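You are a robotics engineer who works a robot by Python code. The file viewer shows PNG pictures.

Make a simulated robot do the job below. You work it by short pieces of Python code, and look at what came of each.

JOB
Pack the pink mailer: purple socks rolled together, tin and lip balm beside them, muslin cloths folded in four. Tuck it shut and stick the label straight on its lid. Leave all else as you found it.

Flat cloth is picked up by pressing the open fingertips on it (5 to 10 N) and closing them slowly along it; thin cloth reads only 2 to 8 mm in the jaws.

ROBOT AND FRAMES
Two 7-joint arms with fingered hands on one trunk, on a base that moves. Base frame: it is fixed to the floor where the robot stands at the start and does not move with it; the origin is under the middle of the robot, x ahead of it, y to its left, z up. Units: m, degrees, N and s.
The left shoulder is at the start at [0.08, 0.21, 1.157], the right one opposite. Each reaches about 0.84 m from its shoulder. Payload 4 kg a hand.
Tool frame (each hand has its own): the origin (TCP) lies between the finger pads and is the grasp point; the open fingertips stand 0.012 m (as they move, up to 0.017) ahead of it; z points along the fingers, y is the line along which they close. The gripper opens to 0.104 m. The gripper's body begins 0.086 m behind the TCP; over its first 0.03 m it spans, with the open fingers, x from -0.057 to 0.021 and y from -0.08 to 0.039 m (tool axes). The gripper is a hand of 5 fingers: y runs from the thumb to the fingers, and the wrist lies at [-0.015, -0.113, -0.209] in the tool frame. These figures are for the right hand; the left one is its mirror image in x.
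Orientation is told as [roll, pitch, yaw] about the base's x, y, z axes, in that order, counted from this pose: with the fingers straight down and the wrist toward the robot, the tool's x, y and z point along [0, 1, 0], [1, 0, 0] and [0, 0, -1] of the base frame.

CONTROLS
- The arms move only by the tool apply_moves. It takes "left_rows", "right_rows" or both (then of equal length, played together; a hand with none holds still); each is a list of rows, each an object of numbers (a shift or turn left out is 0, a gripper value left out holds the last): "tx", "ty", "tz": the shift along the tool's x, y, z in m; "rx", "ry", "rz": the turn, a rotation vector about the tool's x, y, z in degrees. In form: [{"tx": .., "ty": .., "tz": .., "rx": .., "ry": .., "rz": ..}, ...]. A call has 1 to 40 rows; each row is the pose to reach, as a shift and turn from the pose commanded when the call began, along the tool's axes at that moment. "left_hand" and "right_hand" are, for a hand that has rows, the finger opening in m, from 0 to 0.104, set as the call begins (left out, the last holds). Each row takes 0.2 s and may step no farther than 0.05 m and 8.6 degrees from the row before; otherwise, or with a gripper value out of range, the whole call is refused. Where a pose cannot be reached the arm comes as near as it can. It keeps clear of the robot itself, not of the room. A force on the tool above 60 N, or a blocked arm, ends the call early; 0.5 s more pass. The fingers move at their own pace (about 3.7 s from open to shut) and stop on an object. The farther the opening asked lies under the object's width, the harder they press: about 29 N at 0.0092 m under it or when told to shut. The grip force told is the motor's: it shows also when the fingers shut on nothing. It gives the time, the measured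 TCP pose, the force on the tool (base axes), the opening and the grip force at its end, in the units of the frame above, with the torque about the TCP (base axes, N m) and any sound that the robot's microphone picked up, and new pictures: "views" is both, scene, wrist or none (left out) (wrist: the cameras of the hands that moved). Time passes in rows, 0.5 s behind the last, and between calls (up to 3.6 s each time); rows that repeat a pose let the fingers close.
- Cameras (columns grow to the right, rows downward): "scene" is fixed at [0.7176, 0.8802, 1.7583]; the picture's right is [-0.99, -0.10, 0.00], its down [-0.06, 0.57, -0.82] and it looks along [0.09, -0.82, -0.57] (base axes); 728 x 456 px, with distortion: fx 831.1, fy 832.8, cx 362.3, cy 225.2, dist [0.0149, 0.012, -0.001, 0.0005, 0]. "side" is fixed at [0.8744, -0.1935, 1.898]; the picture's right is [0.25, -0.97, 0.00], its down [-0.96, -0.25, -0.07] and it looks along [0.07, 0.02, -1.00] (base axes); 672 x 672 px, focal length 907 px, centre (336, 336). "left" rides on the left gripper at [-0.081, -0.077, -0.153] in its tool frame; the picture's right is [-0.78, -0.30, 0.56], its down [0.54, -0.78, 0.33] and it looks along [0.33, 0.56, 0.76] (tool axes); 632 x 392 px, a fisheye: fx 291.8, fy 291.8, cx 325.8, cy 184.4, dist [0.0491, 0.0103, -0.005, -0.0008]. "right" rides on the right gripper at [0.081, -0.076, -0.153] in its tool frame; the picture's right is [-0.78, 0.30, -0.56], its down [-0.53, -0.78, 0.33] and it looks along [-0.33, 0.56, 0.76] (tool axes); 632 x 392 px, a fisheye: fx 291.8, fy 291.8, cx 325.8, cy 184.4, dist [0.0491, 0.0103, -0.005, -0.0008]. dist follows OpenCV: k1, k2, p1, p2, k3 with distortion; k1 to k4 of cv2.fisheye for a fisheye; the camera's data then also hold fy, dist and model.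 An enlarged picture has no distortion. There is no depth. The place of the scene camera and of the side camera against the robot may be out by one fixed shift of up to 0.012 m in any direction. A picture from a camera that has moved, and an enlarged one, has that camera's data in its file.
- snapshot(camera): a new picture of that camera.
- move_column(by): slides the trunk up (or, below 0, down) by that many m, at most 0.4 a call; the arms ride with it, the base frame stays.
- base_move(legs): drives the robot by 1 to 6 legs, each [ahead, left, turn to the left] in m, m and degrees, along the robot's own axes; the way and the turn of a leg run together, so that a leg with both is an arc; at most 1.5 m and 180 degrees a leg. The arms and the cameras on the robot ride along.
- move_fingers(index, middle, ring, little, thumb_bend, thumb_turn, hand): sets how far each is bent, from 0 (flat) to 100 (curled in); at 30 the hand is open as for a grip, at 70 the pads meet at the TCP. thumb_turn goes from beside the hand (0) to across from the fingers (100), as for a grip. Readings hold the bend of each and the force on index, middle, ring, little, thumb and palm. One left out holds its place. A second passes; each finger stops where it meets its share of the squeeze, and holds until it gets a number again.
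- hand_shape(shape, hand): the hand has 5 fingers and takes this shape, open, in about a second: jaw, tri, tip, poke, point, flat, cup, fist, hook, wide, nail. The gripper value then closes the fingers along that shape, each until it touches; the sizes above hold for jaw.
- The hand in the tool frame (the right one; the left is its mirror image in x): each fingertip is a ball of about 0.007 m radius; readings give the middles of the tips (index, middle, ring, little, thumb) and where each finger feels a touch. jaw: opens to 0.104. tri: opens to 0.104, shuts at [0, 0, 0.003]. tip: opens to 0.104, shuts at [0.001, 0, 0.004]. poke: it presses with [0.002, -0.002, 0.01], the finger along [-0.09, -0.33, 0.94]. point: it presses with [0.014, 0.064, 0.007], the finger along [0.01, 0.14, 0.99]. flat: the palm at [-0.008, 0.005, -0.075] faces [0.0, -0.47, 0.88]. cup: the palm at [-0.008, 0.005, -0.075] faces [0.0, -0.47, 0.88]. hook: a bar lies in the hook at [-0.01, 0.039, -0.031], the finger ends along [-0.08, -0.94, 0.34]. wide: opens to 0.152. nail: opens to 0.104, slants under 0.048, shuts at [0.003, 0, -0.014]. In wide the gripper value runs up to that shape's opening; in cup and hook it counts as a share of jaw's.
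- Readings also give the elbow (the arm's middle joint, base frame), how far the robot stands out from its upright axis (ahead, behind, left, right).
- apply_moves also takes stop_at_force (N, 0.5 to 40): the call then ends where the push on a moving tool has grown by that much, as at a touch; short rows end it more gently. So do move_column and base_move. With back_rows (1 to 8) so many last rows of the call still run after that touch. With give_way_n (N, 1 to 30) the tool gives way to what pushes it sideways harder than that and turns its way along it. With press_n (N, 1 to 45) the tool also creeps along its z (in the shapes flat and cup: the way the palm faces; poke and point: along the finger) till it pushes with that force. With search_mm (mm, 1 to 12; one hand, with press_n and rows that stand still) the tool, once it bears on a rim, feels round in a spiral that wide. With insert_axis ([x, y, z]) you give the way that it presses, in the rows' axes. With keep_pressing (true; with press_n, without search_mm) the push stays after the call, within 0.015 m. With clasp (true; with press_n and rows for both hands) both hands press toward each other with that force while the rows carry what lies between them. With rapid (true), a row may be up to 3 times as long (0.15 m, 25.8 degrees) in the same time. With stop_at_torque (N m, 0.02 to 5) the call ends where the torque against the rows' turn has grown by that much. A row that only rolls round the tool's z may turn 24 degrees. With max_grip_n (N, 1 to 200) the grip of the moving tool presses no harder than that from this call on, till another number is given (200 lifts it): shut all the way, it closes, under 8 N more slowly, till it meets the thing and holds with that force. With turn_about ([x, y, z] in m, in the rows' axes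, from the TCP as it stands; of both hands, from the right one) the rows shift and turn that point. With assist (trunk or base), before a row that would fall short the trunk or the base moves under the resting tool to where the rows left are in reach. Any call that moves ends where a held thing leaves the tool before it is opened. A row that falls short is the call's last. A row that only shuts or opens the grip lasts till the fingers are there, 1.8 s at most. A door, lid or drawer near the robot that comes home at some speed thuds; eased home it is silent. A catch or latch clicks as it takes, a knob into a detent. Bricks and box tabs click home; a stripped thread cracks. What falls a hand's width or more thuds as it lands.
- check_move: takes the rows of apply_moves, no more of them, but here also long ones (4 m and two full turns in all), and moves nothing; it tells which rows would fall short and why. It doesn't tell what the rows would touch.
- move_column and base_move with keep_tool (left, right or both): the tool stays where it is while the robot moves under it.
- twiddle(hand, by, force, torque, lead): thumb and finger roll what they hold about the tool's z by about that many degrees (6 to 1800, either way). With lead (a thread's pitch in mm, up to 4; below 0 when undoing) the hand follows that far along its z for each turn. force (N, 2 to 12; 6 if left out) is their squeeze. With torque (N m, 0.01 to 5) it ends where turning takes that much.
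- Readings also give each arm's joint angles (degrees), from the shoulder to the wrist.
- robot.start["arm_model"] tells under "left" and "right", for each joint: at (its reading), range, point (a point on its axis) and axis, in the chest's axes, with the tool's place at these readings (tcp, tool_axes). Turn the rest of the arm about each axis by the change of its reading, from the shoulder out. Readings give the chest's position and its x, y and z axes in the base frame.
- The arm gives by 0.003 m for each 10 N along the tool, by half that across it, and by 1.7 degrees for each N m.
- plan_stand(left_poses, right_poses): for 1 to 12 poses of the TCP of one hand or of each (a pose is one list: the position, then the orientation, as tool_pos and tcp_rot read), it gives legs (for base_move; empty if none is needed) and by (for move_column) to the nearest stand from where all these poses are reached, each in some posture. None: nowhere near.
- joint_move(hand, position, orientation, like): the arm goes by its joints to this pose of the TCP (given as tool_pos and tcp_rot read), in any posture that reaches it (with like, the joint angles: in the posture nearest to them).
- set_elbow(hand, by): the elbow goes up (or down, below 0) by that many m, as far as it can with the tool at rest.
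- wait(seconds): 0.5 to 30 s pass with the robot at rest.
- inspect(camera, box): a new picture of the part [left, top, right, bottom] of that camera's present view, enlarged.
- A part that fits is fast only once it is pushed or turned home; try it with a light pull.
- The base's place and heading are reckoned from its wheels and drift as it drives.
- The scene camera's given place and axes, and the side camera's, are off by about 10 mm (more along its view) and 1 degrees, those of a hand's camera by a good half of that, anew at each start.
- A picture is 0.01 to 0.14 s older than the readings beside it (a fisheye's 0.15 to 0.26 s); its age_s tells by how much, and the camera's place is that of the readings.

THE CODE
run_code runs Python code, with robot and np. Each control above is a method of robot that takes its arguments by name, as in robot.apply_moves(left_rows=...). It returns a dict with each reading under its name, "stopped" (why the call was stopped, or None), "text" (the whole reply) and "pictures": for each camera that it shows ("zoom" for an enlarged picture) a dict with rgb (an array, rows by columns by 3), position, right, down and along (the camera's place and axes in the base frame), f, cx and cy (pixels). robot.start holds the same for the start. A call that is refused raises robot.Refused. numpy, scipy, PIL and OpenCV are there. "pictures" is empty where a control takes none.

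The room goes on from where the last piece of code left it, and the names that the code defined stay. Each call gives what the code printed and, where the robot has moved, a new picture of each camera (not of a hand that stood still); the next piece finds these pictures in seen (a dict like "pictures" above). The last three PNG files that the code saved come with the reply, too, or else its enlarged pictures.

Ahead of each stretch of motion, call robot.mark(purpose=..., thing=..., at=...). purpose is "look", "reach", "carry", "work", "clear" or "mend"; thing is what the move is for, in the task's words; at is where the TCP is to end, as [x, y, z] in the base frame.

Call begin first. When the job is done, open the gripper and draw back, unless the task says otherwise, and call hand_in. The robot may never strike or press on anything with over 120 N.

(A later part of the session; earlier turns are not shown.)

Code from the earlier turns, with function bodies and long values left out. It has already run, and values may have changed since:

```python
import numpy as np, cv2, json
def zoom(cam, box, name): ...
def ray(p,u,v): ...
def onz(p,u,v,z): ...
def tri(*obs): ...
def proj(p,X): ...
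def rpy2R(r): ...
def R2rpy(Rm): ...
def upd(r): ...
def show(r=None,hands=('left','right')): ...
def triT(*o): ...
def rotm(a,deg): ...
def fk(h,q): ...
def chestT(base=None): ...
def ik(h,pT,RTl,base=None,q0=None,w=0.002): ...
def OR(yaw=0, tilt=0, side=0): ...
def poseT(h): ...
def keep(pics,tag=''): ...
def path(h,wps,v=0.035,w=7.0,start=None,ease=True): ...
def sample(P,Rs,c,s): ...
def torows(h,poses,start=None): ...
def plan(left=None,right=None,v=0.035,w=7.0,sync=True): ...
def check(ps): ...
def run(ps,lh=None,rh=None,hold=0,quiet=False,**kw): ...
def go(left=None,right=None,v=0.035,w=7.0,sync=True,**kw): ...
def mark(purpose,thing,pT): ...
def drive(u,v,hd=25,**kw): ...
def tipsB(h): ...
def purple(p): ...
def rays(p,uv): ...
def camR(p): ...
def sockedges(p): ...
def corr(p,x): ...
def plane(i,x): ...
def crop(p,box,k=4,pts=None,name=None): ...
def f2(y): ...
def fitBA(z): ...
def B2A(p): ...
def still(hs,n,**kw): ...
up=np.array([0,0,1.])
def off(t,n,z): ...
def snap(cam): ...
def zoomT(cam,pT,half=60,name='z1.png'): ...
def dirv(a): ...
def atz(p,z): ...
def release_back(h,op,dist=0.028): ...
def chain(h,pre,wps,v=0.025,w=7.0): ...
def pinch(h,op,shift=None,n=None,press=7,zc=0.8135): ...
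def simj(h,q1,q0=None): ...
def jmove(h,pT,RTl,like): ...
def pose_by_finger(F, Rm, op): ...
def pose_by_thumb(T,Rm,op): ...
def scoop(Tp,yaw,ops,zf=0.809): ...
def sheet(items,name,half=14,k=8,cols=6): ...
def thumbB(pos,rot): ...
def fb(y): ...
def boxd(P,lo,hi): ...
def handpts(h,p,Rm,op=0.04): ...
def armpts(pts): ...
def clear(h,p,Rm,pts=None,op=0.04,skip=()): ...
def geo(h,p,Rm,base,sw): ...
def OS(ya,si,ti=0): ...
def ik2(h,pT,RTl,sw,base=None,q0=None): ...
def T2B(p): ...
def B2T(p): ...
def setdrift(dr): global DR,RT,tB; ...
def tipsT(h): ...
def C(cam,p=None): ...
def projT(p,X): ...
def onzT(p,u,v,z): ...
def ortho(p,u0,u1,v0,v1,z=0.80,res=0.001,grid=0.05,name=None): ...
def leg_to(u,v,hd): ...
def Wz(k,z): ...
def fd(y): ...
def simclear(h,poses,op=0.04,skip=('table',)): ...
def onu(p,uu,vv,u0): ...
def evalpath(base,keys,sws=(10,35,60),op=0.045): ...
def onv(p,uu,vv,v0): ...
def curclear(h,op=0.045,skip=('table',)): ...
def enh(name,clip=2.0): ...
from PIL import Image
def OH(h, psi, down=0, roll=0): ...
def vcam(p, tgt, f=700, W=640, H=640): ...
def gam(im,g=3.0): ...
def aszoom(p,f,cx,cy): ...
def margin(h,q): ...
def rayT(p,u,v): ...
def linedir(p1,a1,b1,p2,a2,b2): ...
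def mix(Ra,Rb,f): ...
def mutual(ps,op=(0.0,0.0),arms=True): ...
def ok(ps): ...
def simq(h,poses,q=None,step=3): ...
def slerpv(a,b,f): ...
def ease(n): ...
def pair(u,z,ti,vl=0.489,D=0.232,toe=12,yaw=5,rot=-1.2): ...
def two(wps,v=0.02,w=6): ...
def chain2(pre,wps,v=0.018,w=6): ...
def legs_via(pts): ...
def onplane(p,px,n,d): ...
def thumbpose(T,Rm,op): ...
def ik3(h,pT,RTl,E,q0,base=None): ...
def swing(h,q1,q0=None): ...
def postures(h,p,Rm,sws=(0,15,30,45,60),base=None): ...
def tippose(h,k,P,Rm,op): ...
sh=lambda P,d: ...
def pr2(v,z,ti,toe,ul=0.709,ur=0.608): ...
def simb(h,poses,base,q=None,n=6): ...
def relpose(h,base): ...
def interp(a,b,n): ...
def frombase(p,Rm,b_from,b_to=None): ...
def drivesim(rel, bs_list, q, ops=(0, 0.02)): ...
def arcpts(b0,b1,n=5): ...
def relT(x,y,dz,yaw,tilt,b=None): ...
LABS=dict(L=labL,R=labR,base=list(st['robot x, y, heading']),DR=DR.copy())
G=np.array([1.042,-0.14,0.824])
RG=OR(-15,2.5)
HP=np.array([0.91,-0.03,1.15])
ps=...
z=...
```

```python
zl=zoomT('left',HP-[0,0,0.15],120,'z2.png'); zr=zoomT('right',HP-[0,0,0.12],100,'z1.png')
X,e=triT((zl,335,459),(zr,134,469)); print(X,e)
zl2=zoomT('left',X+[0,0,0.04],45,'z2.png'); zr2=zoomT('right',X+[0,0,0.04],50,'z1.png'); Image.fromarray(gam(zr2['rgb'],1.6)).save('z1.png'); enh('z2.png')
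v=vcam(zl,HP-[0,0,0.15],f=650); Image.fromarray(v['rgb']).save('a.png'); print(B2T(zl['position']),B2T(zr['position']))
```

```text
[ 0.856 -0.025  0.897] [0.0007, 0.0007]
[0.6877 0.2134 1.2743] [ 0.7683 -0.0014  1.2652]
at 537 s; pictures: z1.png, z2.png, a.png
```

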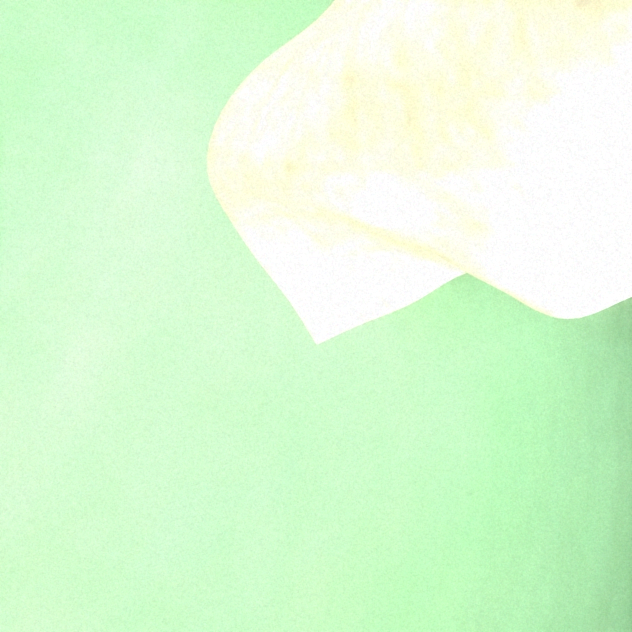

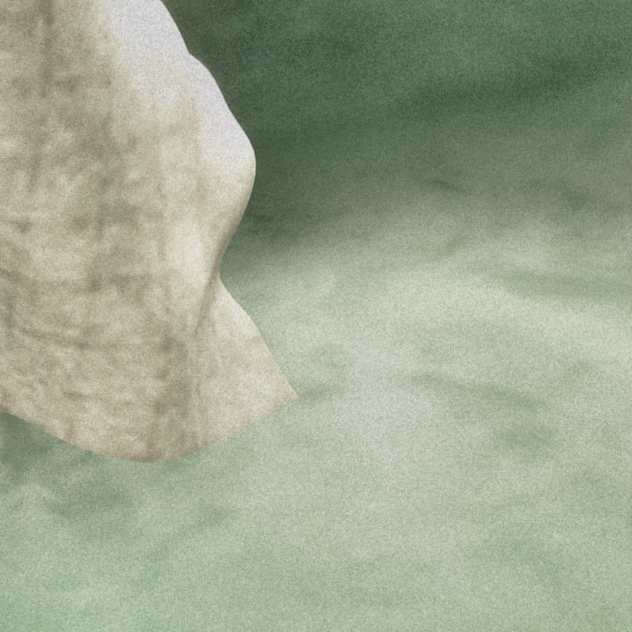

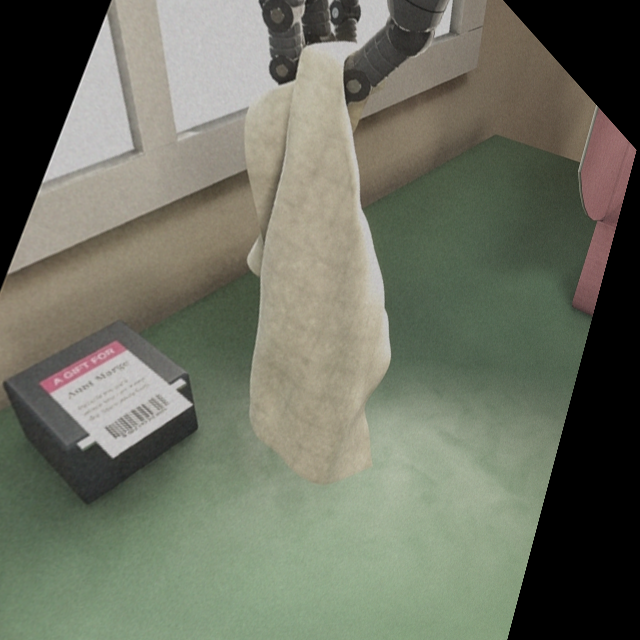

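```python
def polymatch(pa,A_,pb,B_):
    B_=np.array(B_,float); Bd=np.vstack([np.linspace(B_[i],B_[i+1],20) for i in range(len(B_)-1)]); out=[]
    rb=[rayT(pb,*b) for b in Bd]
    for a in A_:
        o,d=rayT(pa,*a); es=[]
        for o2,d2 in rb:
            n=np.cross(d,d2); es.append(((o2-o)@n)/np.linalg.norm(n))
        out.append((np.array(es),a))
    e0=out[0][0][0]; res=[]
    for es,a in out:
        k=np.abs(es-e0).argmin(); X,e=triT((pa,*a),(pb,*Bd[k])); res.append(X); print('  ',a,Bd[k].round(0),X.round(4),round(float(es[k]-e0),4))
    return np.array(res)
E1=polymatch(zr2,[(318,344),(290,298),(262,260),(240,230),(215,190),(208,160),(220,115)],zl2,[(298,397),(250,425),(200,452),(150,462),(80,445),(0,412)])
E2=polymatch(zl2,[(298,397),(275,365),(250,318),(232,294),(220,278)],zr2,[(318,344),(370,322),(420,298),(465,273),(520,245)])
```

```text
(318, 344) [298. 397.] [ 0.855  -0.0251  0.8989] 0.0
   (290, 298) [263. 418.] [ 0.8565 -0.0117  0.9035] 0.0002
   (262, 260) [234. 434.] [0.8566 0.0001 0.9096] 0.0002
   (240, 230) [211. 446.] [0.8569 0.0092 0.9139] -0.0001
   (215, 190) [182. 456.] [0.8568 0.0201 0.9226] -0.0001
   (208, 160) [158. 460.] [0.8587 0.0264 0.9267] 0.0001
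   (220, 115) [117. 454.] [0.8645 0.0323 0.9336] -0.0002
   (298, 397) [318. 344.] [ 0.855  -0.0251  0.8989] 0.0
   (275, 365) [365. 324.] [ 0.8619 -0.03    0.9058] 0.0001
   (250, 318) [415. 301.] [ 0.8676 -0.0342  0.9219] -0.0
   (232, 294) [446. 284.] [ 0.8721 -0.0367  0.929 ] 0.0
   (220, 278) [468. 272.] [ 0.8754 -0.0385  0.9337] 0.0002
at 537 s; pictures: none, as the robot has not moved
```

```python
p0,R0_=poseT('right'); tip0=E1[0]
e1=E1[3]-E1[0]; e1/=np.linalg.norm(e1); e2=E2[3]-E2[0]; e2/=np.linalg.norm(e2); print(e1,e2,e1@e2)
def spin(R_,a): return R_@rotm([0,0,1],a)
for HP2,dturn in [((0.90,-0.02,1.17),165),((0.86,-0.02,1.17),165),((0.86,0.0,1.17),175)]:
    seq=[(p0+(np.array(HP2)-p0)*f,spin(R0_,dturn*f)) for f in ease(28)]
    print(HP2,dturn,ok({'right':seq}))
    o=simb('right',seq,None)
    for x in o[::5]+[o[-1]]: print('   ',x)
    Q=rotm([0,0,1],-dturn); print('   tip',np.array(HP2)+Q@(tip0-p0),Q@e1,Q@e2)
```

```text
[0.0504 0.9154 0.3994] [ 0.4688 -0.3165  0.8246] 0.0633324838677489
(0.9, -0.02, 1.17) 165 True
    ([15, 23, -18, 125, 18, -90, -1], np.float64(0.0), 22, (0.21, 'sill', 6), [0.6, -0.14, 1.05])
    ([3, 25, -22, 126, -11, -98, 32], np.float64(0.0), 16, (0.217, 'sill', 5), [0.62, -0.12, 1.05])
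    ([-18, 32, -10, 118, -35, -113, 54], np.float64(0.0), 2, (0.222, 'sill', 5), [0.64, -0.06, 1.07])
    ([-51, 45, 27, 105, -66, -113, 63], np.float64(0.0), 2, (0.212, 'sill', 14), [0.63, 0.05, 1.11])
    ([-59, 63, 47, 92, -86, -113, 84], np.float64(0.0), 2, (0.176, 'sill', 14), [0.63, 0.13, 1.18])
    ([-58, 82, 66, 82, -100, -113, 110], np.float64(0.0), 2, (0.164, 'sill', 14), [0.65, 0.16, 1.28])
    ([-57, 87, 72, 80, -103, -113, 118], np.float64(0.0), 2, (0.167, 'sill', 14), [0.66, 0.15, 1.31])
   tip [ 0.9554 -0.0112  0.9216] [ 0.1882 -0.8972  0.3994] [-0.5348  0.1844  0.8246]
(0.86, -0.02, 1.17) 165 True
    ([15, 23, -18, 125, 18, -90, -1], np.float64(0.0), 22, (0.21, 'sill', 6), [0.6, -0.14, 1.05])
    ([3, 24, -22, 127, -11, -99, 32], np.float64(0.0), 15, (0.225, 'sill', 5), [0.61, -0.12, 1.05])
    ([-25, 30, -4, 121, -39, -113, 51], np.float64(0.0), 2, (0.237, 'sill', 5), [0.63, -0.05, 1.06])
    ([-56, 45, 31, 110, -70, -113, 61], np.float64(0.0), 2, (0.235, 'sill', 14), [0.61, 0.06, 1.1])
    ([-64, 63, 49, 99, -90, -113, 81], np.float64(0.0), 2, (0.206, 'sill', 14), [0.61, 0.14, 1.18])
    ([-64, 81, 66, 91, -103, -113, 106], np.float64(0.0), 2, (0.202, 'sill', 14), [0.62, 0.17, 1.28])
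    ([-63, 86, 71, 89, -105, -113, 114], np.float64(0.0), 2, (0.207, 'sill', 14), [0.63, 0.17, 1.3])
   tip [ 0.9154 -0.0112  0.9216] [ 0.1882 -0.8972  0.3994] [-0.5348  0.1844  0.8246]
(0.86, 0.0, 1.17) 175 True
    ([15, 23, -19, 125, 17, -90, -1], np.float64(0.0), 22, (0.21, 'sill', 6), [0.6, -0.14, 1.05])
    ([2, 25, -23, 127, -14, -100, 35], np.float64(0.0), 14, (0.225, 'sill', 5), [0.61, -0.12, 1.05])
    ([-33, 32, 3, 118, -45, -113, 52], np.float64(0.0), 2, (0.238, 'sill', 5), [0.62, -0.03, 1.06])
    ([-60, 48, 34, 106, -74, -113, 67], np.float64(0.0), 2, (0.227, 'sill', 14), [0.6, 0.08, 1.12])
    ([-66, 68, 54, 94, -94, -113, 90], np.float64(0.0), 2, (0.2, 'sill', 14), [0.6, 0.15, 1.21])
    ([-65, 87, 72, 87, -105, -113, 118], np.float64(0.0), 2, (0.204, 'sill', 14), [0.62, 0.17, 1.31])
    ([-63, 92, 77, 86, -107, -113, 127], np.float64(0.0), 2, (0.207, 'sill', 44), [0.63, 0.17, 1.34])
   tip [ 0.9161 -0.0009  0.9216] [ 0.0295 -0.9163  0.3994] [-0.4946  0.2744  0.8246]
at 537 s; pictures: scene, side
```

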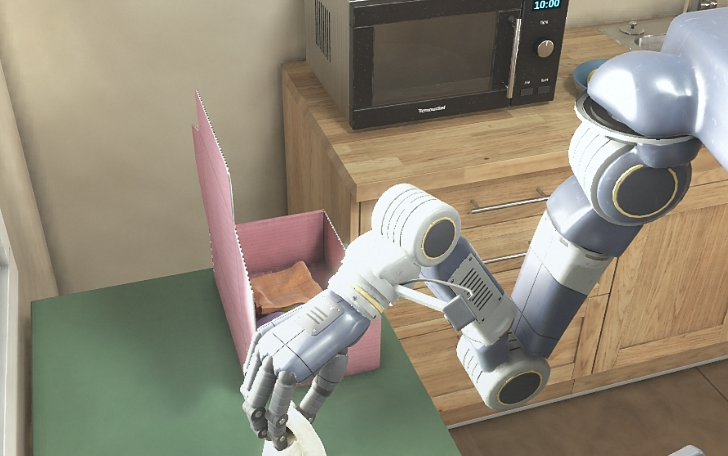

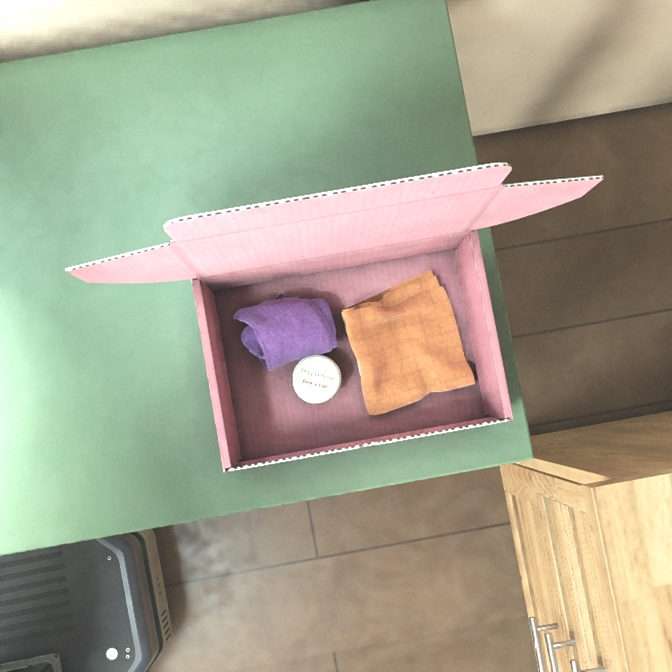

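```python
def leanR(yaw,lean,hd):
    # hand yawed by 'yaw', fingers leaning by 'lean' toward heading hd
    return rotm(np.cross(dirv(hd),up),lean)@OR(yaw,0) if True else None
print(leanR(0,20,0)[:,2],OR(0,20)[:,2])
for HP2,yaw,lean,hd in [((0.88,0.0,1.17),175,20,60),((0.86,0.02,1.17),175,25,75),((0.86,0.02,1.17),175,10,75),((0.86,0.05,1.17),165,25,85)]:
    seq=[(p0+(np.array(HP2)-p0)*f,leanR(20+(yaw-20)*f,20+(lean-20)*f,20+(hd-20)*f)) for f in ease(28)]
    print(HP2,yaw,lean,hd,ok({'right':seq}))
    o=simb('right',seq,None)
    for x in o[7::7]+[o[-1]]: print('   ',x)
    Q=rotm([0,0,1],yaw-20); print('   tip',np.array(HP2)+Q@(tip0-p0),Q@e1,Q@e2)
```

```text
[ 0.342   0.     -0.9397] [ 0.342   0.     -0.9397]
(0.88, 0.0, 1.17) 175 20 60 True
    ([23, 34, -16, 111, 56, -99, -42], np.float64(0.0), 15, (0.172, 'wingL', 29), [0.64, -0.17, 1.07])
    ([23, 47, -19, 93, 75, -113, -71], np.float64(0.0), 2, (0.14, 'wingL', 28), [0.69, -0.19, 1.11])
    ([30, 67, -48, 79, 99, -113, -99], np.float64(0.0), 2, (0.106, 'wingL', 43), [0.73, -0.25, 1.2])
    ([28, 84, -69, 73, 113, -113, -127], np.float64(0.0), 2, (0.135, 'sill', 44), [0.76, -0.26, 1.29])
   tip [ 0.9281 -0.0289  0.9216] [-0.4326 -0.8083  0.3994] [-0.2911  0.485   0.8246]
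(0.86, 0.02, 1.17) 175 25 75 True
    ([23, 32, -15, 112, 57, -98, -42], np.float64(0.0), 16, (0.175, 'wingL', 30), [0.63, -0.17, 1.07])
    ([22, 44, -17, 95, 77, -112, -70], np.float64(0.0), 2, (0.144, 'wingL', 28), [0.68, -0.19, 1.1])
    ([29, 62, -45, 82, 101, -113, -98], np.float64(0.0), 2, (0.108, 'wingL', 43), [0.72, -0.25, 1.18])
    ([28, 79, -65, 76, 115, -113, -125], np.float64(0.0), 2, (0.126, 'wingL', 43), [0.75, -0.26, 1.26])
   tip [ 0.9081 -0.0089  0.9216] [-0.4326 -0.8083  0.3994] [-0.2911  0.485   0.8246]
(0.86, 0.02, 1.17) 175 10 75 True
    ([22, 35, -16, 110, 56, -102, -39], np.float64(0.0), 13, (0.173, 'wingL', 29), [0.65, -0.17, 1.07])
    ([23, 49, -24, 92, 78, -113, -64], np.float64(0.0), 2, (0.139, 'wingL', 27), [0.7, -0.2, 1.12])
    ([27, 71, -54, 76, 105, -113, -93], np.float64(0.0), 2, (0.109, 'wingL', 43), [0.75, -0.25, 1.22])
    ([22, 90, -79, 69, 122, -113, -121], np.float64(0.0), 2, (0.127, 'sill', 44), [0.78, -0.24, 1.33])
   tip [ 0.9081 -0.0089  0.9216] [-0.4326 -0.8083  0.3994] [-0.2911  0.485   0.8246]
(0.86, 0.05, 1.17) 165 25 85 True
    ([22, 31, -15, 113, 56, -97, -39], np.float64(0.0), 18, (0.18, 'wingL', 30), [0.63, -0.16, 1.06])
    ([21, 42, -17, 97, 76, -109, -65], np.float64(0.0), 6, (0.15, 'wingL', 29), [0.68, -0.18, 1.09])
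    ([23, 57, -37, 81, 96, -113, -90], np.float64(0.0), 2, (0.119, 'wingL', 43), [0.72, -0.21, 1.15])
    ([23, 73, -59, 71, 114, -113, -115], np.float64(0.0), 2, (0.115, 'wingL', 43), [0.76, -0.23, 1.23])
   tip [0.9024 0.0132 0.9216] [-0.5664 -0.7209  0.3994] [-0.2025  0.5282  0.8246]
at 537 s; pictures: scene, side
```

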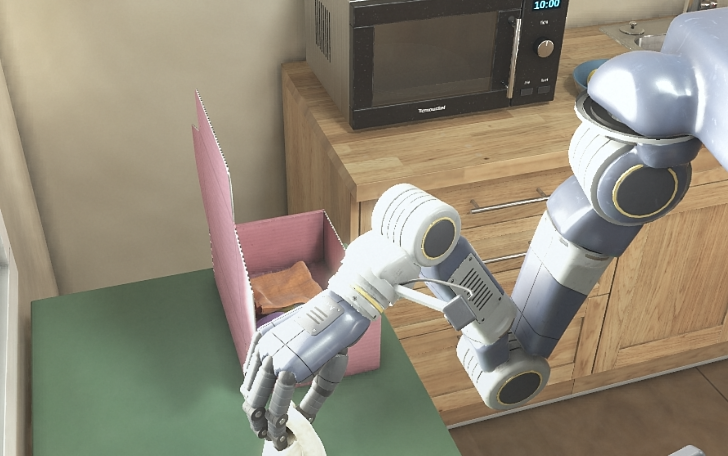

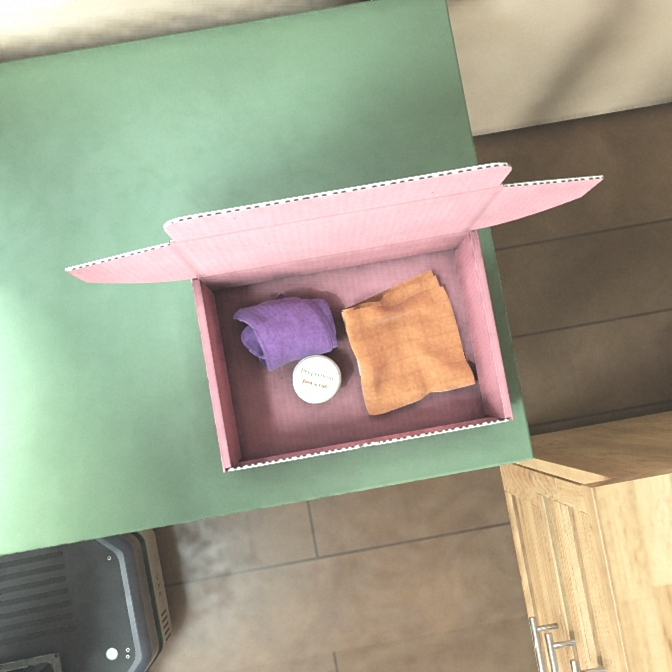

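```python
HP2=np.array([0.83,0.04,1.18]); n=30
seqR=[(p0+(HP2-p0)*f,leanR(20+160*f,20+12*f,20+55*f)) for f in ease(n)]
pL,RL=poseT('left'); LS=np.array([0.875,0.185,0.97])
P,Rs,c=path('left',[((0.88,0.25,1.07),mix(RL,OH('left',-100,5),0.55)),(LS,OH('left',-100,5))],0.02,6)
seqL=[sample(P,Rs,c,f*c[-1]) for f in ease(n)]
ps={'left':seqL,'right':seqR}
print(simq('left',seqL,step=4)); print(simq('right',seqR,step=4)); print(min(mutual(ps,(0.04,0))),simclear('left',seqL,0.04,()),simclear('right',seqR,0.0,()))
good=ok(ps); print(good)
```

```text
[[27, 14, -22, 138, 31, -88, -9], [31, 10, -18, 132, 42, -86, -10], [34, 8, -14, 123, 52, -85, -12], [35, 8, -12, 114, 61, -85, -13], [36, 8, -11, 103, 68, -85, -13], [35, 6, -11, 94, 74, -83, -13], [33, 5, -12, 84, 81, -81, -15], [31, 6, -13, 71, 89, -79, -17], [31, 6, -13, 70, 90, -79, -17]]
[[17, 23, -18, 124, 23, -89, -8], [22, 26, -16, 120, 44, -92, -28], [24, 31, -15, 113, 60, -98, -45], [24, 37, -16, 106, 72, -106, -61], [22, 43, -18, 98, 81, -113, -75], [27, 52, -33, 92, 94, -113, -89], [29, 61, -46, 88, 104, -113, -105], [29, 71, -57, 86, 112, -113, -122], [29, 73, -58, 86, 112, -113, -124]]
(0.177, 14, 14) (0.115, 'table', 44) (0.106, 'wingL', 43)
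True
at 537 s; pictures: scene, side
```

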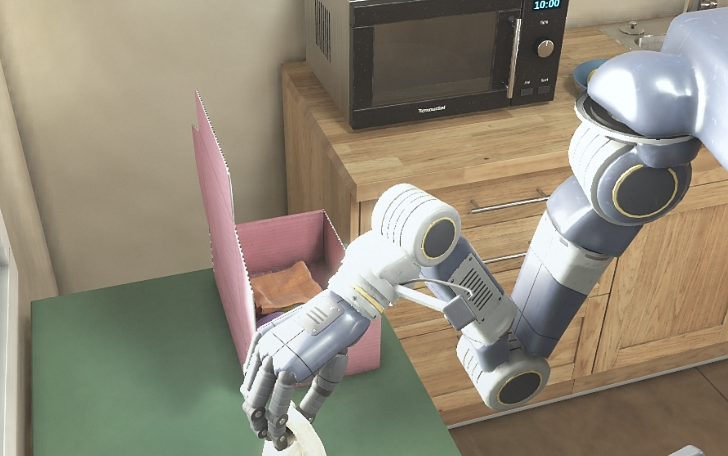

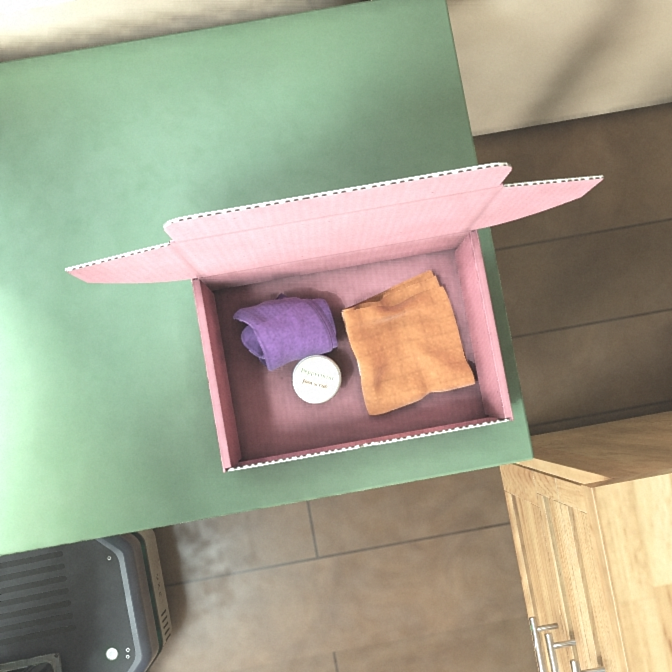

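```python
mark('reach','corner of the beige muslin cloth',(0.875,0.04,0.955))
run(ps,lh=0.036,hold=3)
zl=zoomT('left',HP2-[0,0,0.17],130,'z2.png'); zr=zoomT('right',HP2-[0,0,0.14],100,'z1.png'); Image.fromarray(gam(zr['rgb'],1.5)).save('z1.png')
v=vcam(zl,HP2-[0,0,0.16],f=600); Image.fromarray(v['rgb']).save('a.png')
```

```text
t 543.8 stopped: None
  left T [0.8751 0.185  0.9703] rot [-85.0, 0.0, 15.2] F [-5.4, -1.9, 1.2] open 0.0356 grip 0.0 ff [0.1, 0.0, 0.0, 0.0, 0.0, 0.1] elbowT [0.516  0.3216 1.029 ] q [30.7, 5.4, -12.8, 70.4, 89.8, -79.9, -17.0]
  right T [0.8305 0.0404 1.1799] rot [-31.1, 7.7, -157.1] F [-0.6, -1.7, -0.5] open 0.005 grip 13.8 ff [0.0, 0.0, 0.0, 0.1, 0.0, 0.0] elbowT [ 0.742  -0.2862  1.281 ] q [33.0, 81.9, -70.2, 86.2, 122.1, -103.5, -128.4]
  base T [0.4317 0.1061] 24.6 chest z 1.3296
    ["left joints allow a turn about the tool's z of: [70.0, -150.0]", "right joints allow a turn about the tool's z of: [130.0, -60.0]"]
at 544 s; pictures: scene, right, left, side, z2.png, z1.png, a.png
```

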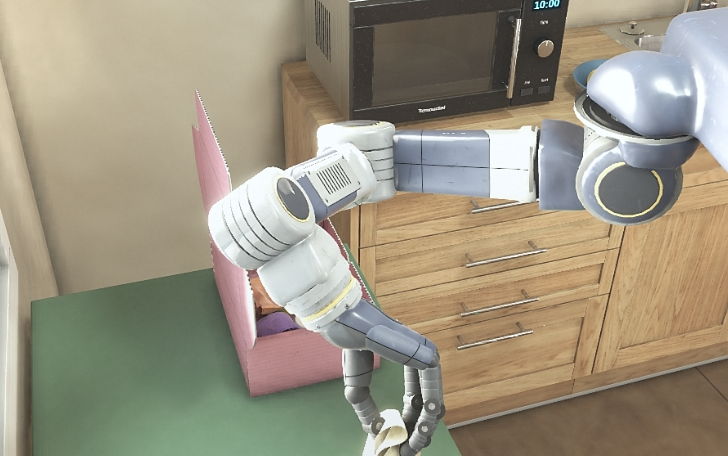

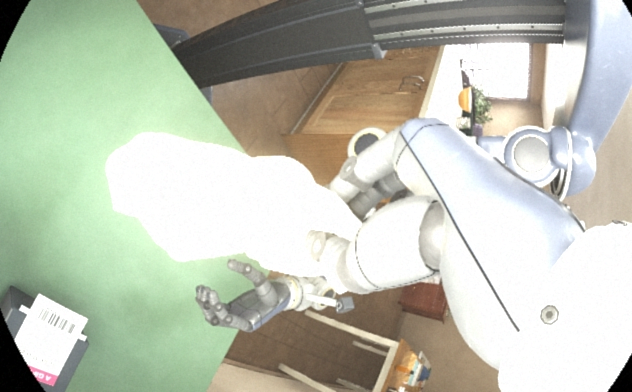

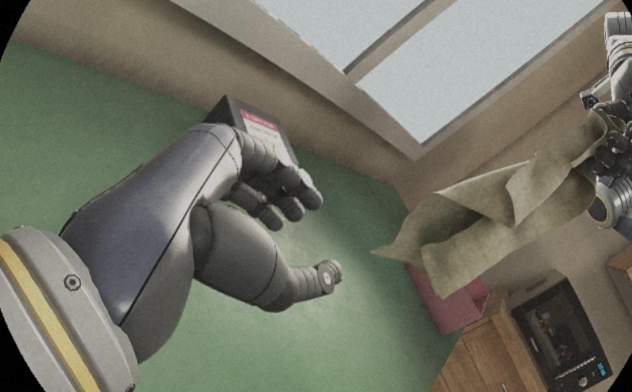

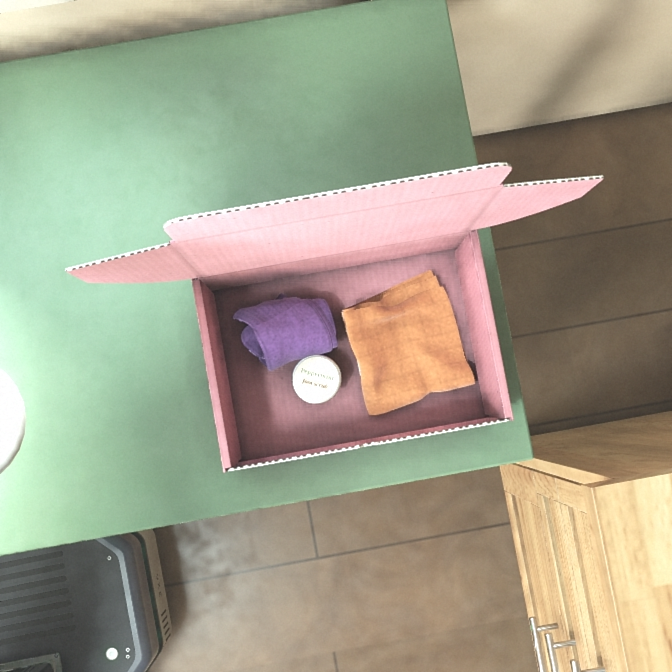

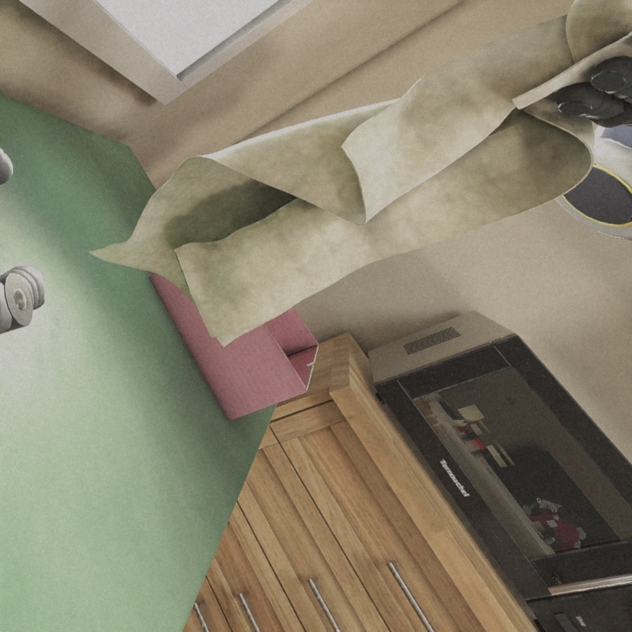

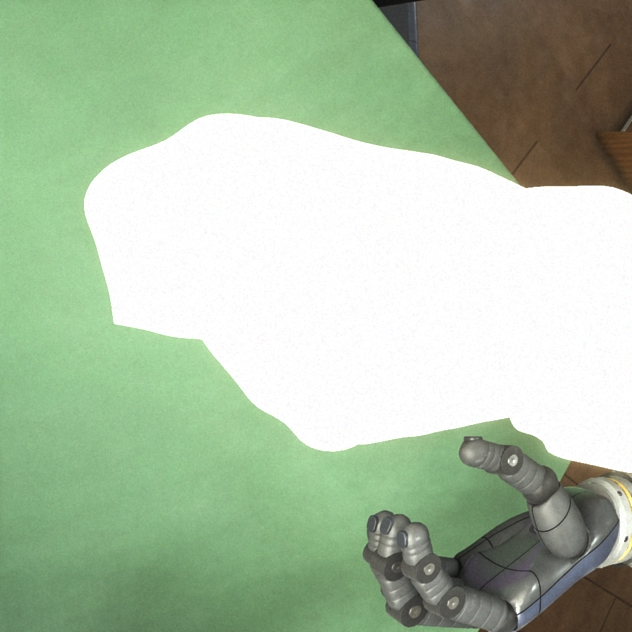

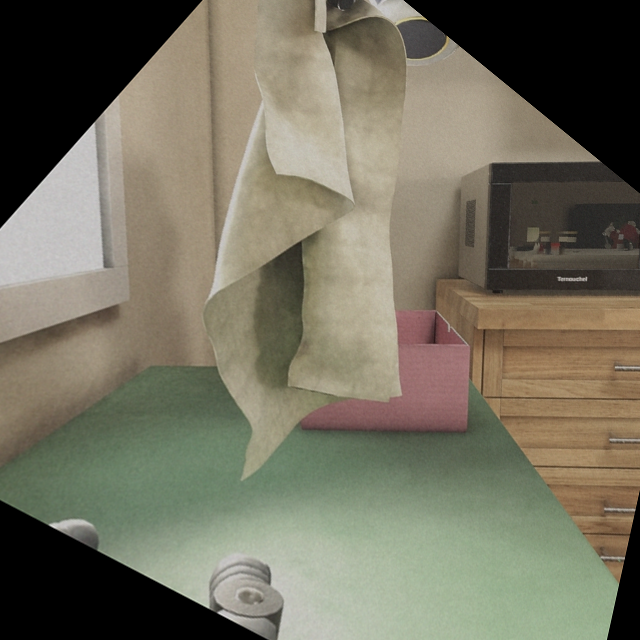

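```python
X,e=triT((zl,88,252),(zr,114,324)); print(X,e)
zl2=zoomT('left',X+[0,0,0.035],55,'z2.png'); zr2=zoomT('right',X+[0,0,0.035],50,'z1.png'); enh('z2.png')
print(B2T(zl['position']),B2T(zr['position']))
```

```text
[0.8752 0.0197 0.9243] [0.0003, 0.0003]
[0.8203 0.339  1.0678] [ 0.8867 -0.106   1.2795]
at 544 s; pictures: z1.png, z2.png
```

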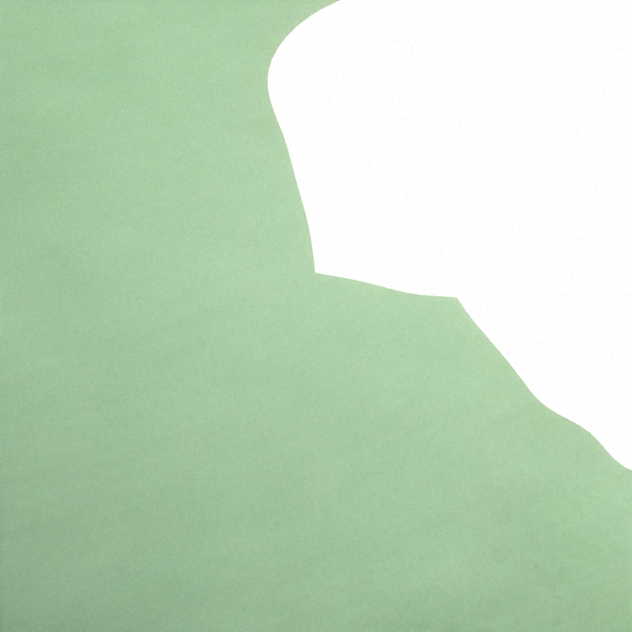

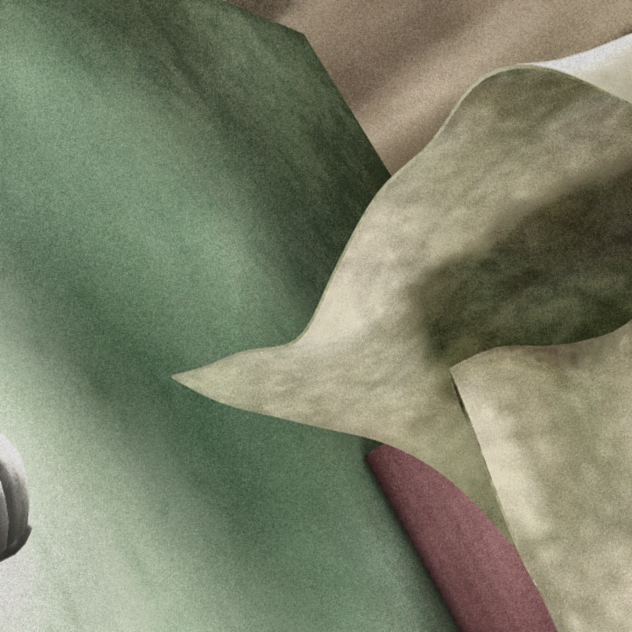

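```python
E1=polymatch(zr2,[(315,273),(310,235),(298,187),(286,145),(274,112),(268,82),(280,45)],zl2,[(171,377),(215,400),(260,413),(320,428),(380,442),(430,465),(470,500)])
E2=polymatch(zr2,[(315,273),(360,281),(410,293),(456,298),(500,352),(543,404),(590,433),(630,468)],zl2,[(171,377),(235,353),(290,344),(308,325),(335,268),(375,195),(435,138),(475,85),(520,66)])
```

```text
(315, 273) [171. 377.] [0.8751 0.0194 0.9245] 0.0
   (310, 235) [210. 398.] [0.8681 0.0114 0.9272] 0.0001
   (298, 187) [266. 415.] [ 0.8603 -0.      0.9327] 0.0002
   (286, 145) [311. 426.] [ 0.8543 -0.0097  0.9372] -0.0002
   (274, 112) [345. 434.] [ 0.8498 -0.0175  0.9409] 0.0
   (268, 82) [377. 441.] [ 0.8454 -0.0237  0.9446] -0.0
   (280, 45) [417. 459.] [ 0.8381 -0.0286  0.9493] -0.0002
   (315, 273) [171. 377.] [0.8751 0.0194 0.9245] 0.0
   (360, 281) [222. 358.] [0.8723 0.0232 0.939 ] -0.0
   (410, 293) [314. 313.] [0.8703 0.0246 0.9629] -0.0
   (456, 298) [287. 344.] [0.8659 0.0358 0.9583] -0.0
   (500, 352) [335. 268.] [0.8726 0.0441 0.9778] 0.0001
   (543, 404) [375. 195.] [0.8788 0.0524 0.9944] -0.0
   (590, 433) [422. 150.] [0.8799 0.059  1.0079] -0.0
   (630, 468) [469.  93.] [0.8828 0.0647 1.0214] -0.0001
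at 544 s; pictures: none, as the robot has not moved
```

```python
tip=E1[0]; e1=E1[3]-tip; e1/=np.linalg.norm(e1); e2=np.array([0.8675,0.031,0.957])-tip; e2/=np.linalg.norm(e2)
GL=tip+0.02*e1+0.021*e2; RGL=OH('left',-118,-7,-12); print(GL,RGL.round(2))
nn=np.cross(e2,e1); print('normal',nn/np.linalg.norm(nn))
if RGL[2,1]<0: RGL=OH('left',-118,-7,12); print(RGL.round(2))
print('edge pts in tool',((np.vstack([E1[:5],E2[[1,3,4,5,6]]])-GL)@RGL).round(3))
ps=plan(left=[(GL-RGL[:,2]*0.07,mix(poseT('left')[1],RGL,0.85)),(GL-RGL[:,2]*0.035,RGL),(GL,RGL)],v=0.018,w=5)
print(len(ps['left']),simq('left',ps['left']),simclear('left',ps['left'],0.036,()))
if ok(ps):
    mark('reach','corner of the beige muslin cloth',GL); run(ps,max_grip_n=12)
    z=zoomT('left',GL,60,'z2.png'); enh('z2.png'); z=zoomT('right',GL,50,'z1.png')
```

```text
[0.8596 0.011  0.9505] [[-0.24  0.85 -0.47]
 [-0.01 -0.48 -0.88]
 [-0.97 -0.21  0.12]]
normal [ 0.8273 -0.4393  0.3502]
[[ 0.13  0.88 -0.47]
 [-0.2  -0.44 -0.88]
 [-0.97  0.21  0.12]]
edge pts in tool [[ 0.026  0.005 -0.018]
 [ 0.024  0.002 -0.007]
 [ 0.02   0.002  0.007]
 [ 0.016  0.002  0.019]
 [ 0.014  0.002  0.028]
 [ 0.01   0.003 -0.018]
 [-0.012 -0.004 -0.024]
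 [-0.032  0.003 -0.032]
 [-0.049  0.008 -0.04 ]
 [-0.063  0.009 -0.045]]
12 [[29, 7, -14, 68, 92, -79, -18], [20, 14, -17, 53, 103, -78, -29], [6, 25, -16, 30, 116, -82, -42], [-2, 27, -15, 26, 121, -83, -47], [-5, 24, -15, 30, 122, -79, -47]] (0.026, 'table', 44)
t 546.8 stopped: None
  left T [0.8597 0.0103 0.9497] rot [-97.2, -11.9, -1.2] F [-3.7, -0.8, 1.1] open 0.0356 grip 0.1 ff [0.0, 0.0, 0.0, 0.0, 0.0, 0.0] elbowT [0.6103 0.3082 1.046 ] q [-5.1, 23.2, -14.4, 31.5, 121.8, -78.8, -46.4]
  base T [0.4317 0.1061] 24.6 chest z 1.3296
    ["left joints allow a turn about the tool's z of: [10.0, -130.0]"]
at 547 s; pictures: scene, left, side, z2.png, z1.png
```

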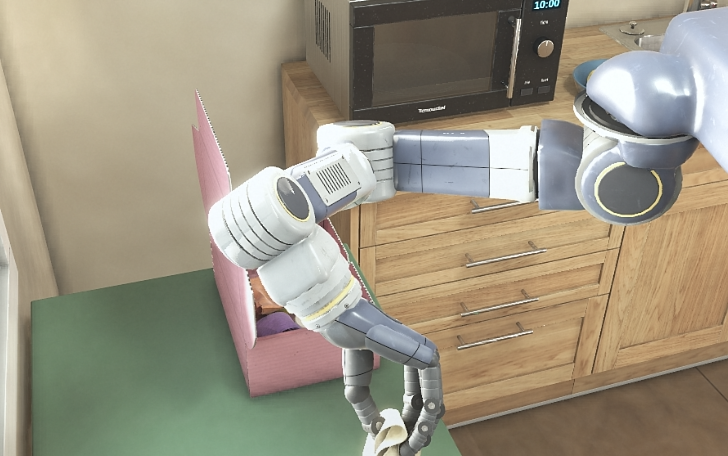

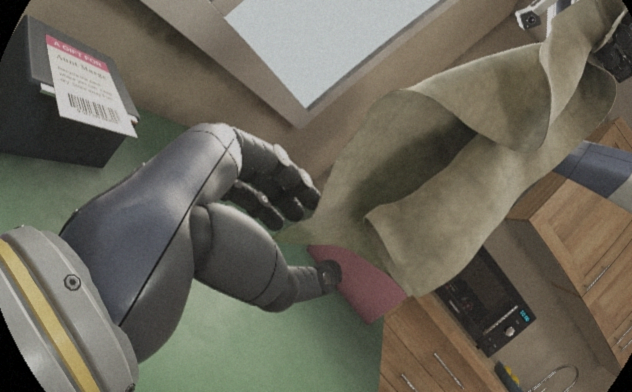

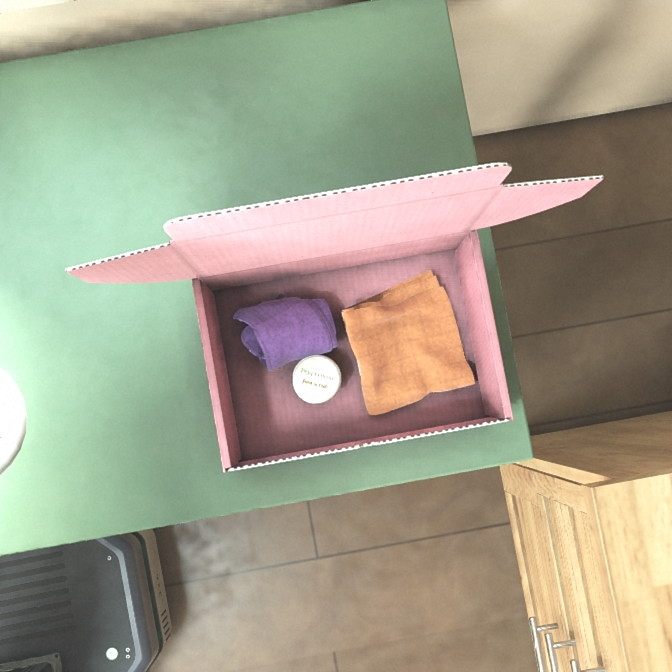

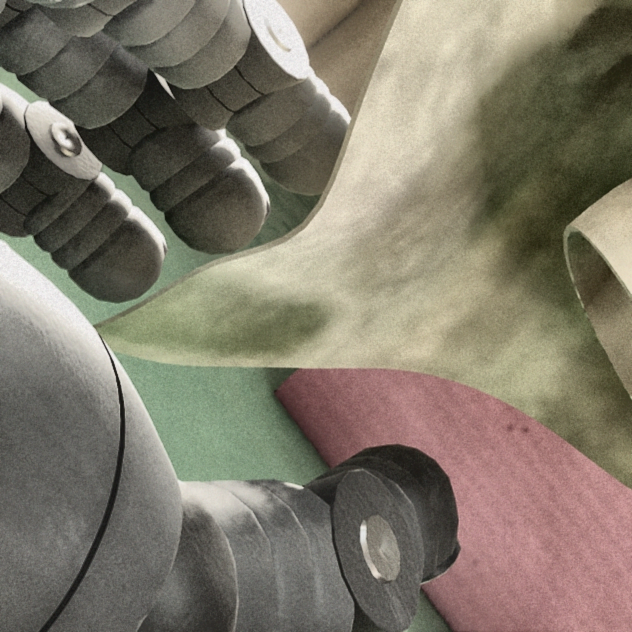

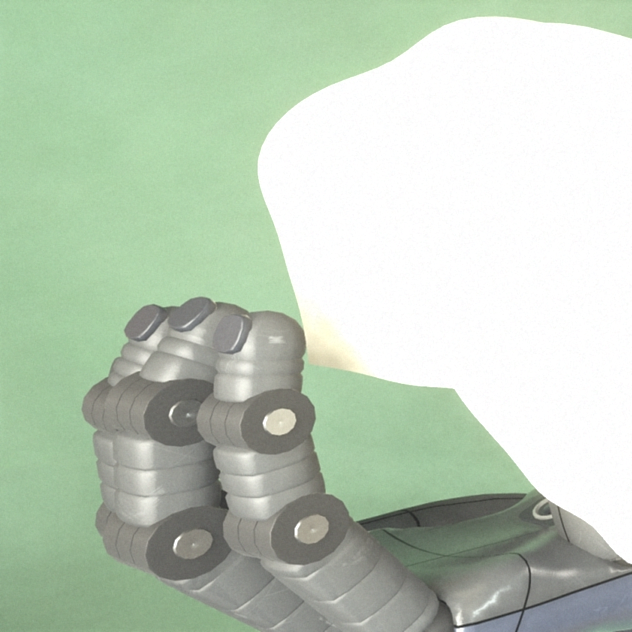

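```python
mark('reach','corner of the beige muslin cloth',GL)
r=still(('left',),8,lh=0.0)
z=zoomT('left',GL,60,'z2.png'); enh('z2.png')
labL2=zoomT('left',(1.06,0.05,0.87),60,'z1.png'); LABS['L2']=labL2
pL,RL=poseT('left'); pR,RR=poseT('right'); n=24
LE=(np.array([0.85,0.115,1.19]),OR(-15,22))
P,Rs,c=path('left',[((0.868,0.085,1.02),mix(RL,LE[1],0.35)),((0.86,0.125,1.11),mix(RL,LE[1],0.72)),LE],0.02,6)
seqL=[sample(P,Rs,c,f*c[-1]) for f in ease(n)]
def rpos(f): return pR+np.array([0.01*f,-0.09*np.sin(min(1,f*1.3)*np.pi/2),-0.10*f**1.5])
seqR=[(rpos(f),leanR(180-110*f,32-7*f,75-10*f)) for f in ease(n)]
ps={'left':seqL,'right':seqR}
print([round(np.linalg.norm(a[0]-b[0]),3) for a,b in zip(seqL,seqR)][::2]); print(mutual(ps)[::3])
print(simq('left',seqL,step=5)); print(simq('right',seqR,step=5)); print(simclear('left',seqL,0.0,()),simclear('right',seqR,0.0,())); print(ok(ps))
```

```text
t 549.5 stopped: None
  left T [0.8596 0.0104 0.9497] rot [-97.1, -11.9, -1.2] F [-3.6, -0.8, 1.1] open 0.0 grip 12.4 ff [0.0, 0.0, 0.0, 0.0, 0.0, 0.1] elbowT [0.6103 0.3082 1.046 ] q [-5.1, 23.2, -14.4, 31.6, 121.8, -78.8, -46.4]
  base T [0.4317 0.1061] 24.6 chest z 1.3296
    ["left joints allow a turn about the tool's z of: [10.0, -130.0]"]
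[np.float64(0.228), np.float64(0.207), np.float64(0.191), np.float64(0.18), np.float64(0.175), np.float64(0.168), np.float64(0.166), np.float64(0.169), np.float64(0.176), np.float64(0.175), np.float64(0.181), np.float64(0.194)]
[(0.198, 14, 1), (0.171, 0, 0), (0.152, 0, 4), (0.139, 0, 1), (0.13, 0, 2), (0.135, 0, 2), (0.142, 0, 1), (0.137, 0, 5)]
[[-3, 21, -15, 37, 119, -77, -44], [10, 8, -14, 76, 89, -68, -24], [12, 4, -14, 102, 63, -68, -9], [9, 6, -17, 122, 34, -74, 7], [-3, 21, -27, 131, 2, -92, 22], [-10, 32, -33, 130, -11, -105, 24]]
[[34, 81, -70, 86, 122, -103, -128], [45, 76, -71, 88, 126, -98, -115], [57, 71, -74, 91, 126, -91, -102], [68, 65, -79, 96, 122, -80, -88], [78, 60, -87, 104, 114, -65, -71], [83, 58, -92, 108, 108, -57, -61]]
(0.04, 'table', 44) (0.096, 'wingL', 44)
True
at 550 s; pictures: scene, left, side, z2.png, z1.png
```

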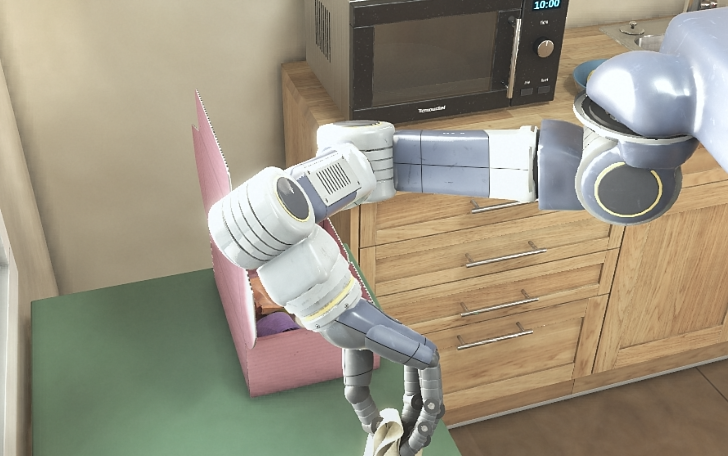

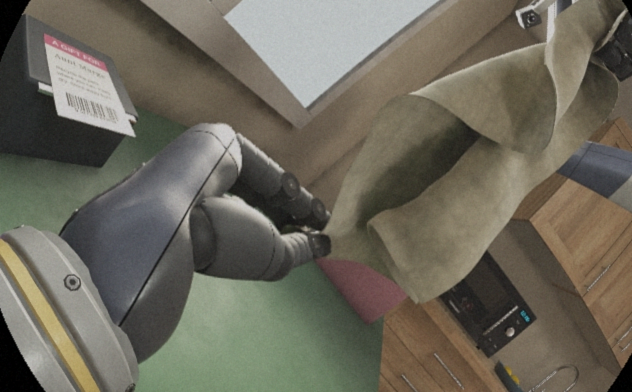

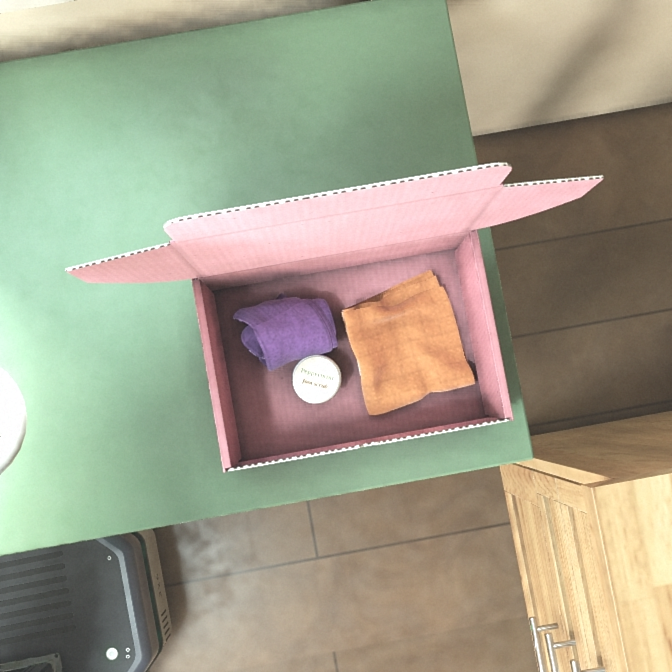

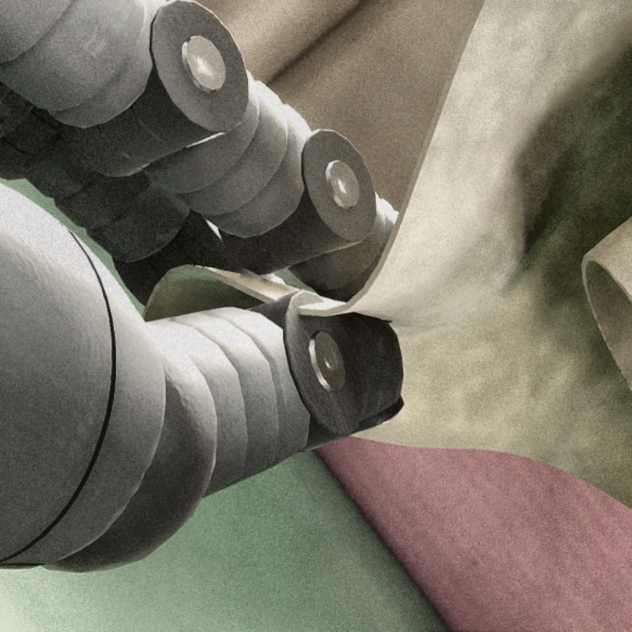

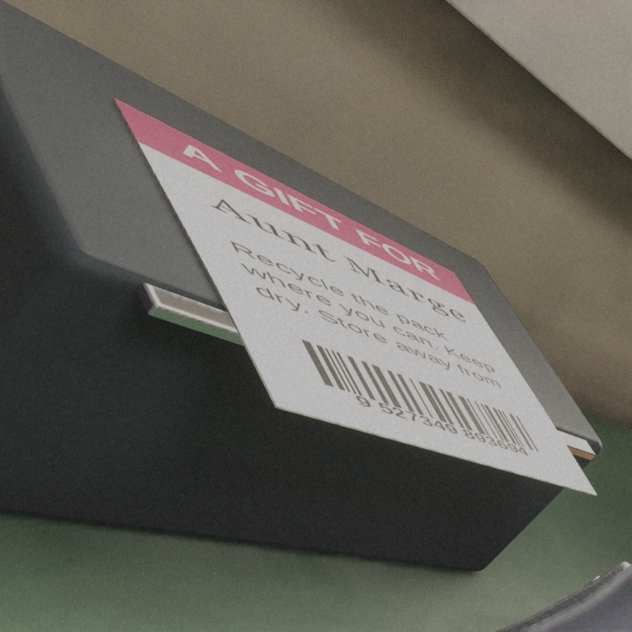

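```python
mark('work','beige muslin cloth',LE[0])
run(ps)
z=zoomT('left',(0.845,0.04,1.08),130,'z2.png')
```

```text
t 554.8 stopped: None
  left T [0.8496 0.1145 1.1908] rot [0.2, -22.0, 10.0] F [-0.8, -0.7, -1.3] open 0.0 grip 12.0 ff [0.0, 0.0, 0.0, 0.0, 0.0, 0.1] elbowT [0.6658 0.3087 1.072 ] q [-5.7, 34.1, -37.3, 130.9, -8.8, -106.3, 26.6]
  right T [ 0.8414 -0.0512  1.0804] rot [-2.7, -25.1, 95.9] F [-1.4, -1.6, 0.1] open 0.005 grip 13.6 ff [0.1, 0.1, 0.0, 0.0, 0.0, 0.0] elbowT [ 0.5139 -0.3624  1.172 ] q [83.2, 58.1, -91.8, 108.0, 108.0, -56.7, -60.8]
  base T [0.4317 0.1061] 24.6 chest z 1.3297
    ["left joints allow a turn about the tool's z of: [250.0, -160.0]", "right joints allow a turn about the tool's z of: [120.0, -160.0]"]
at 556 s; pictures: scene, right, left, side, z2.png
```

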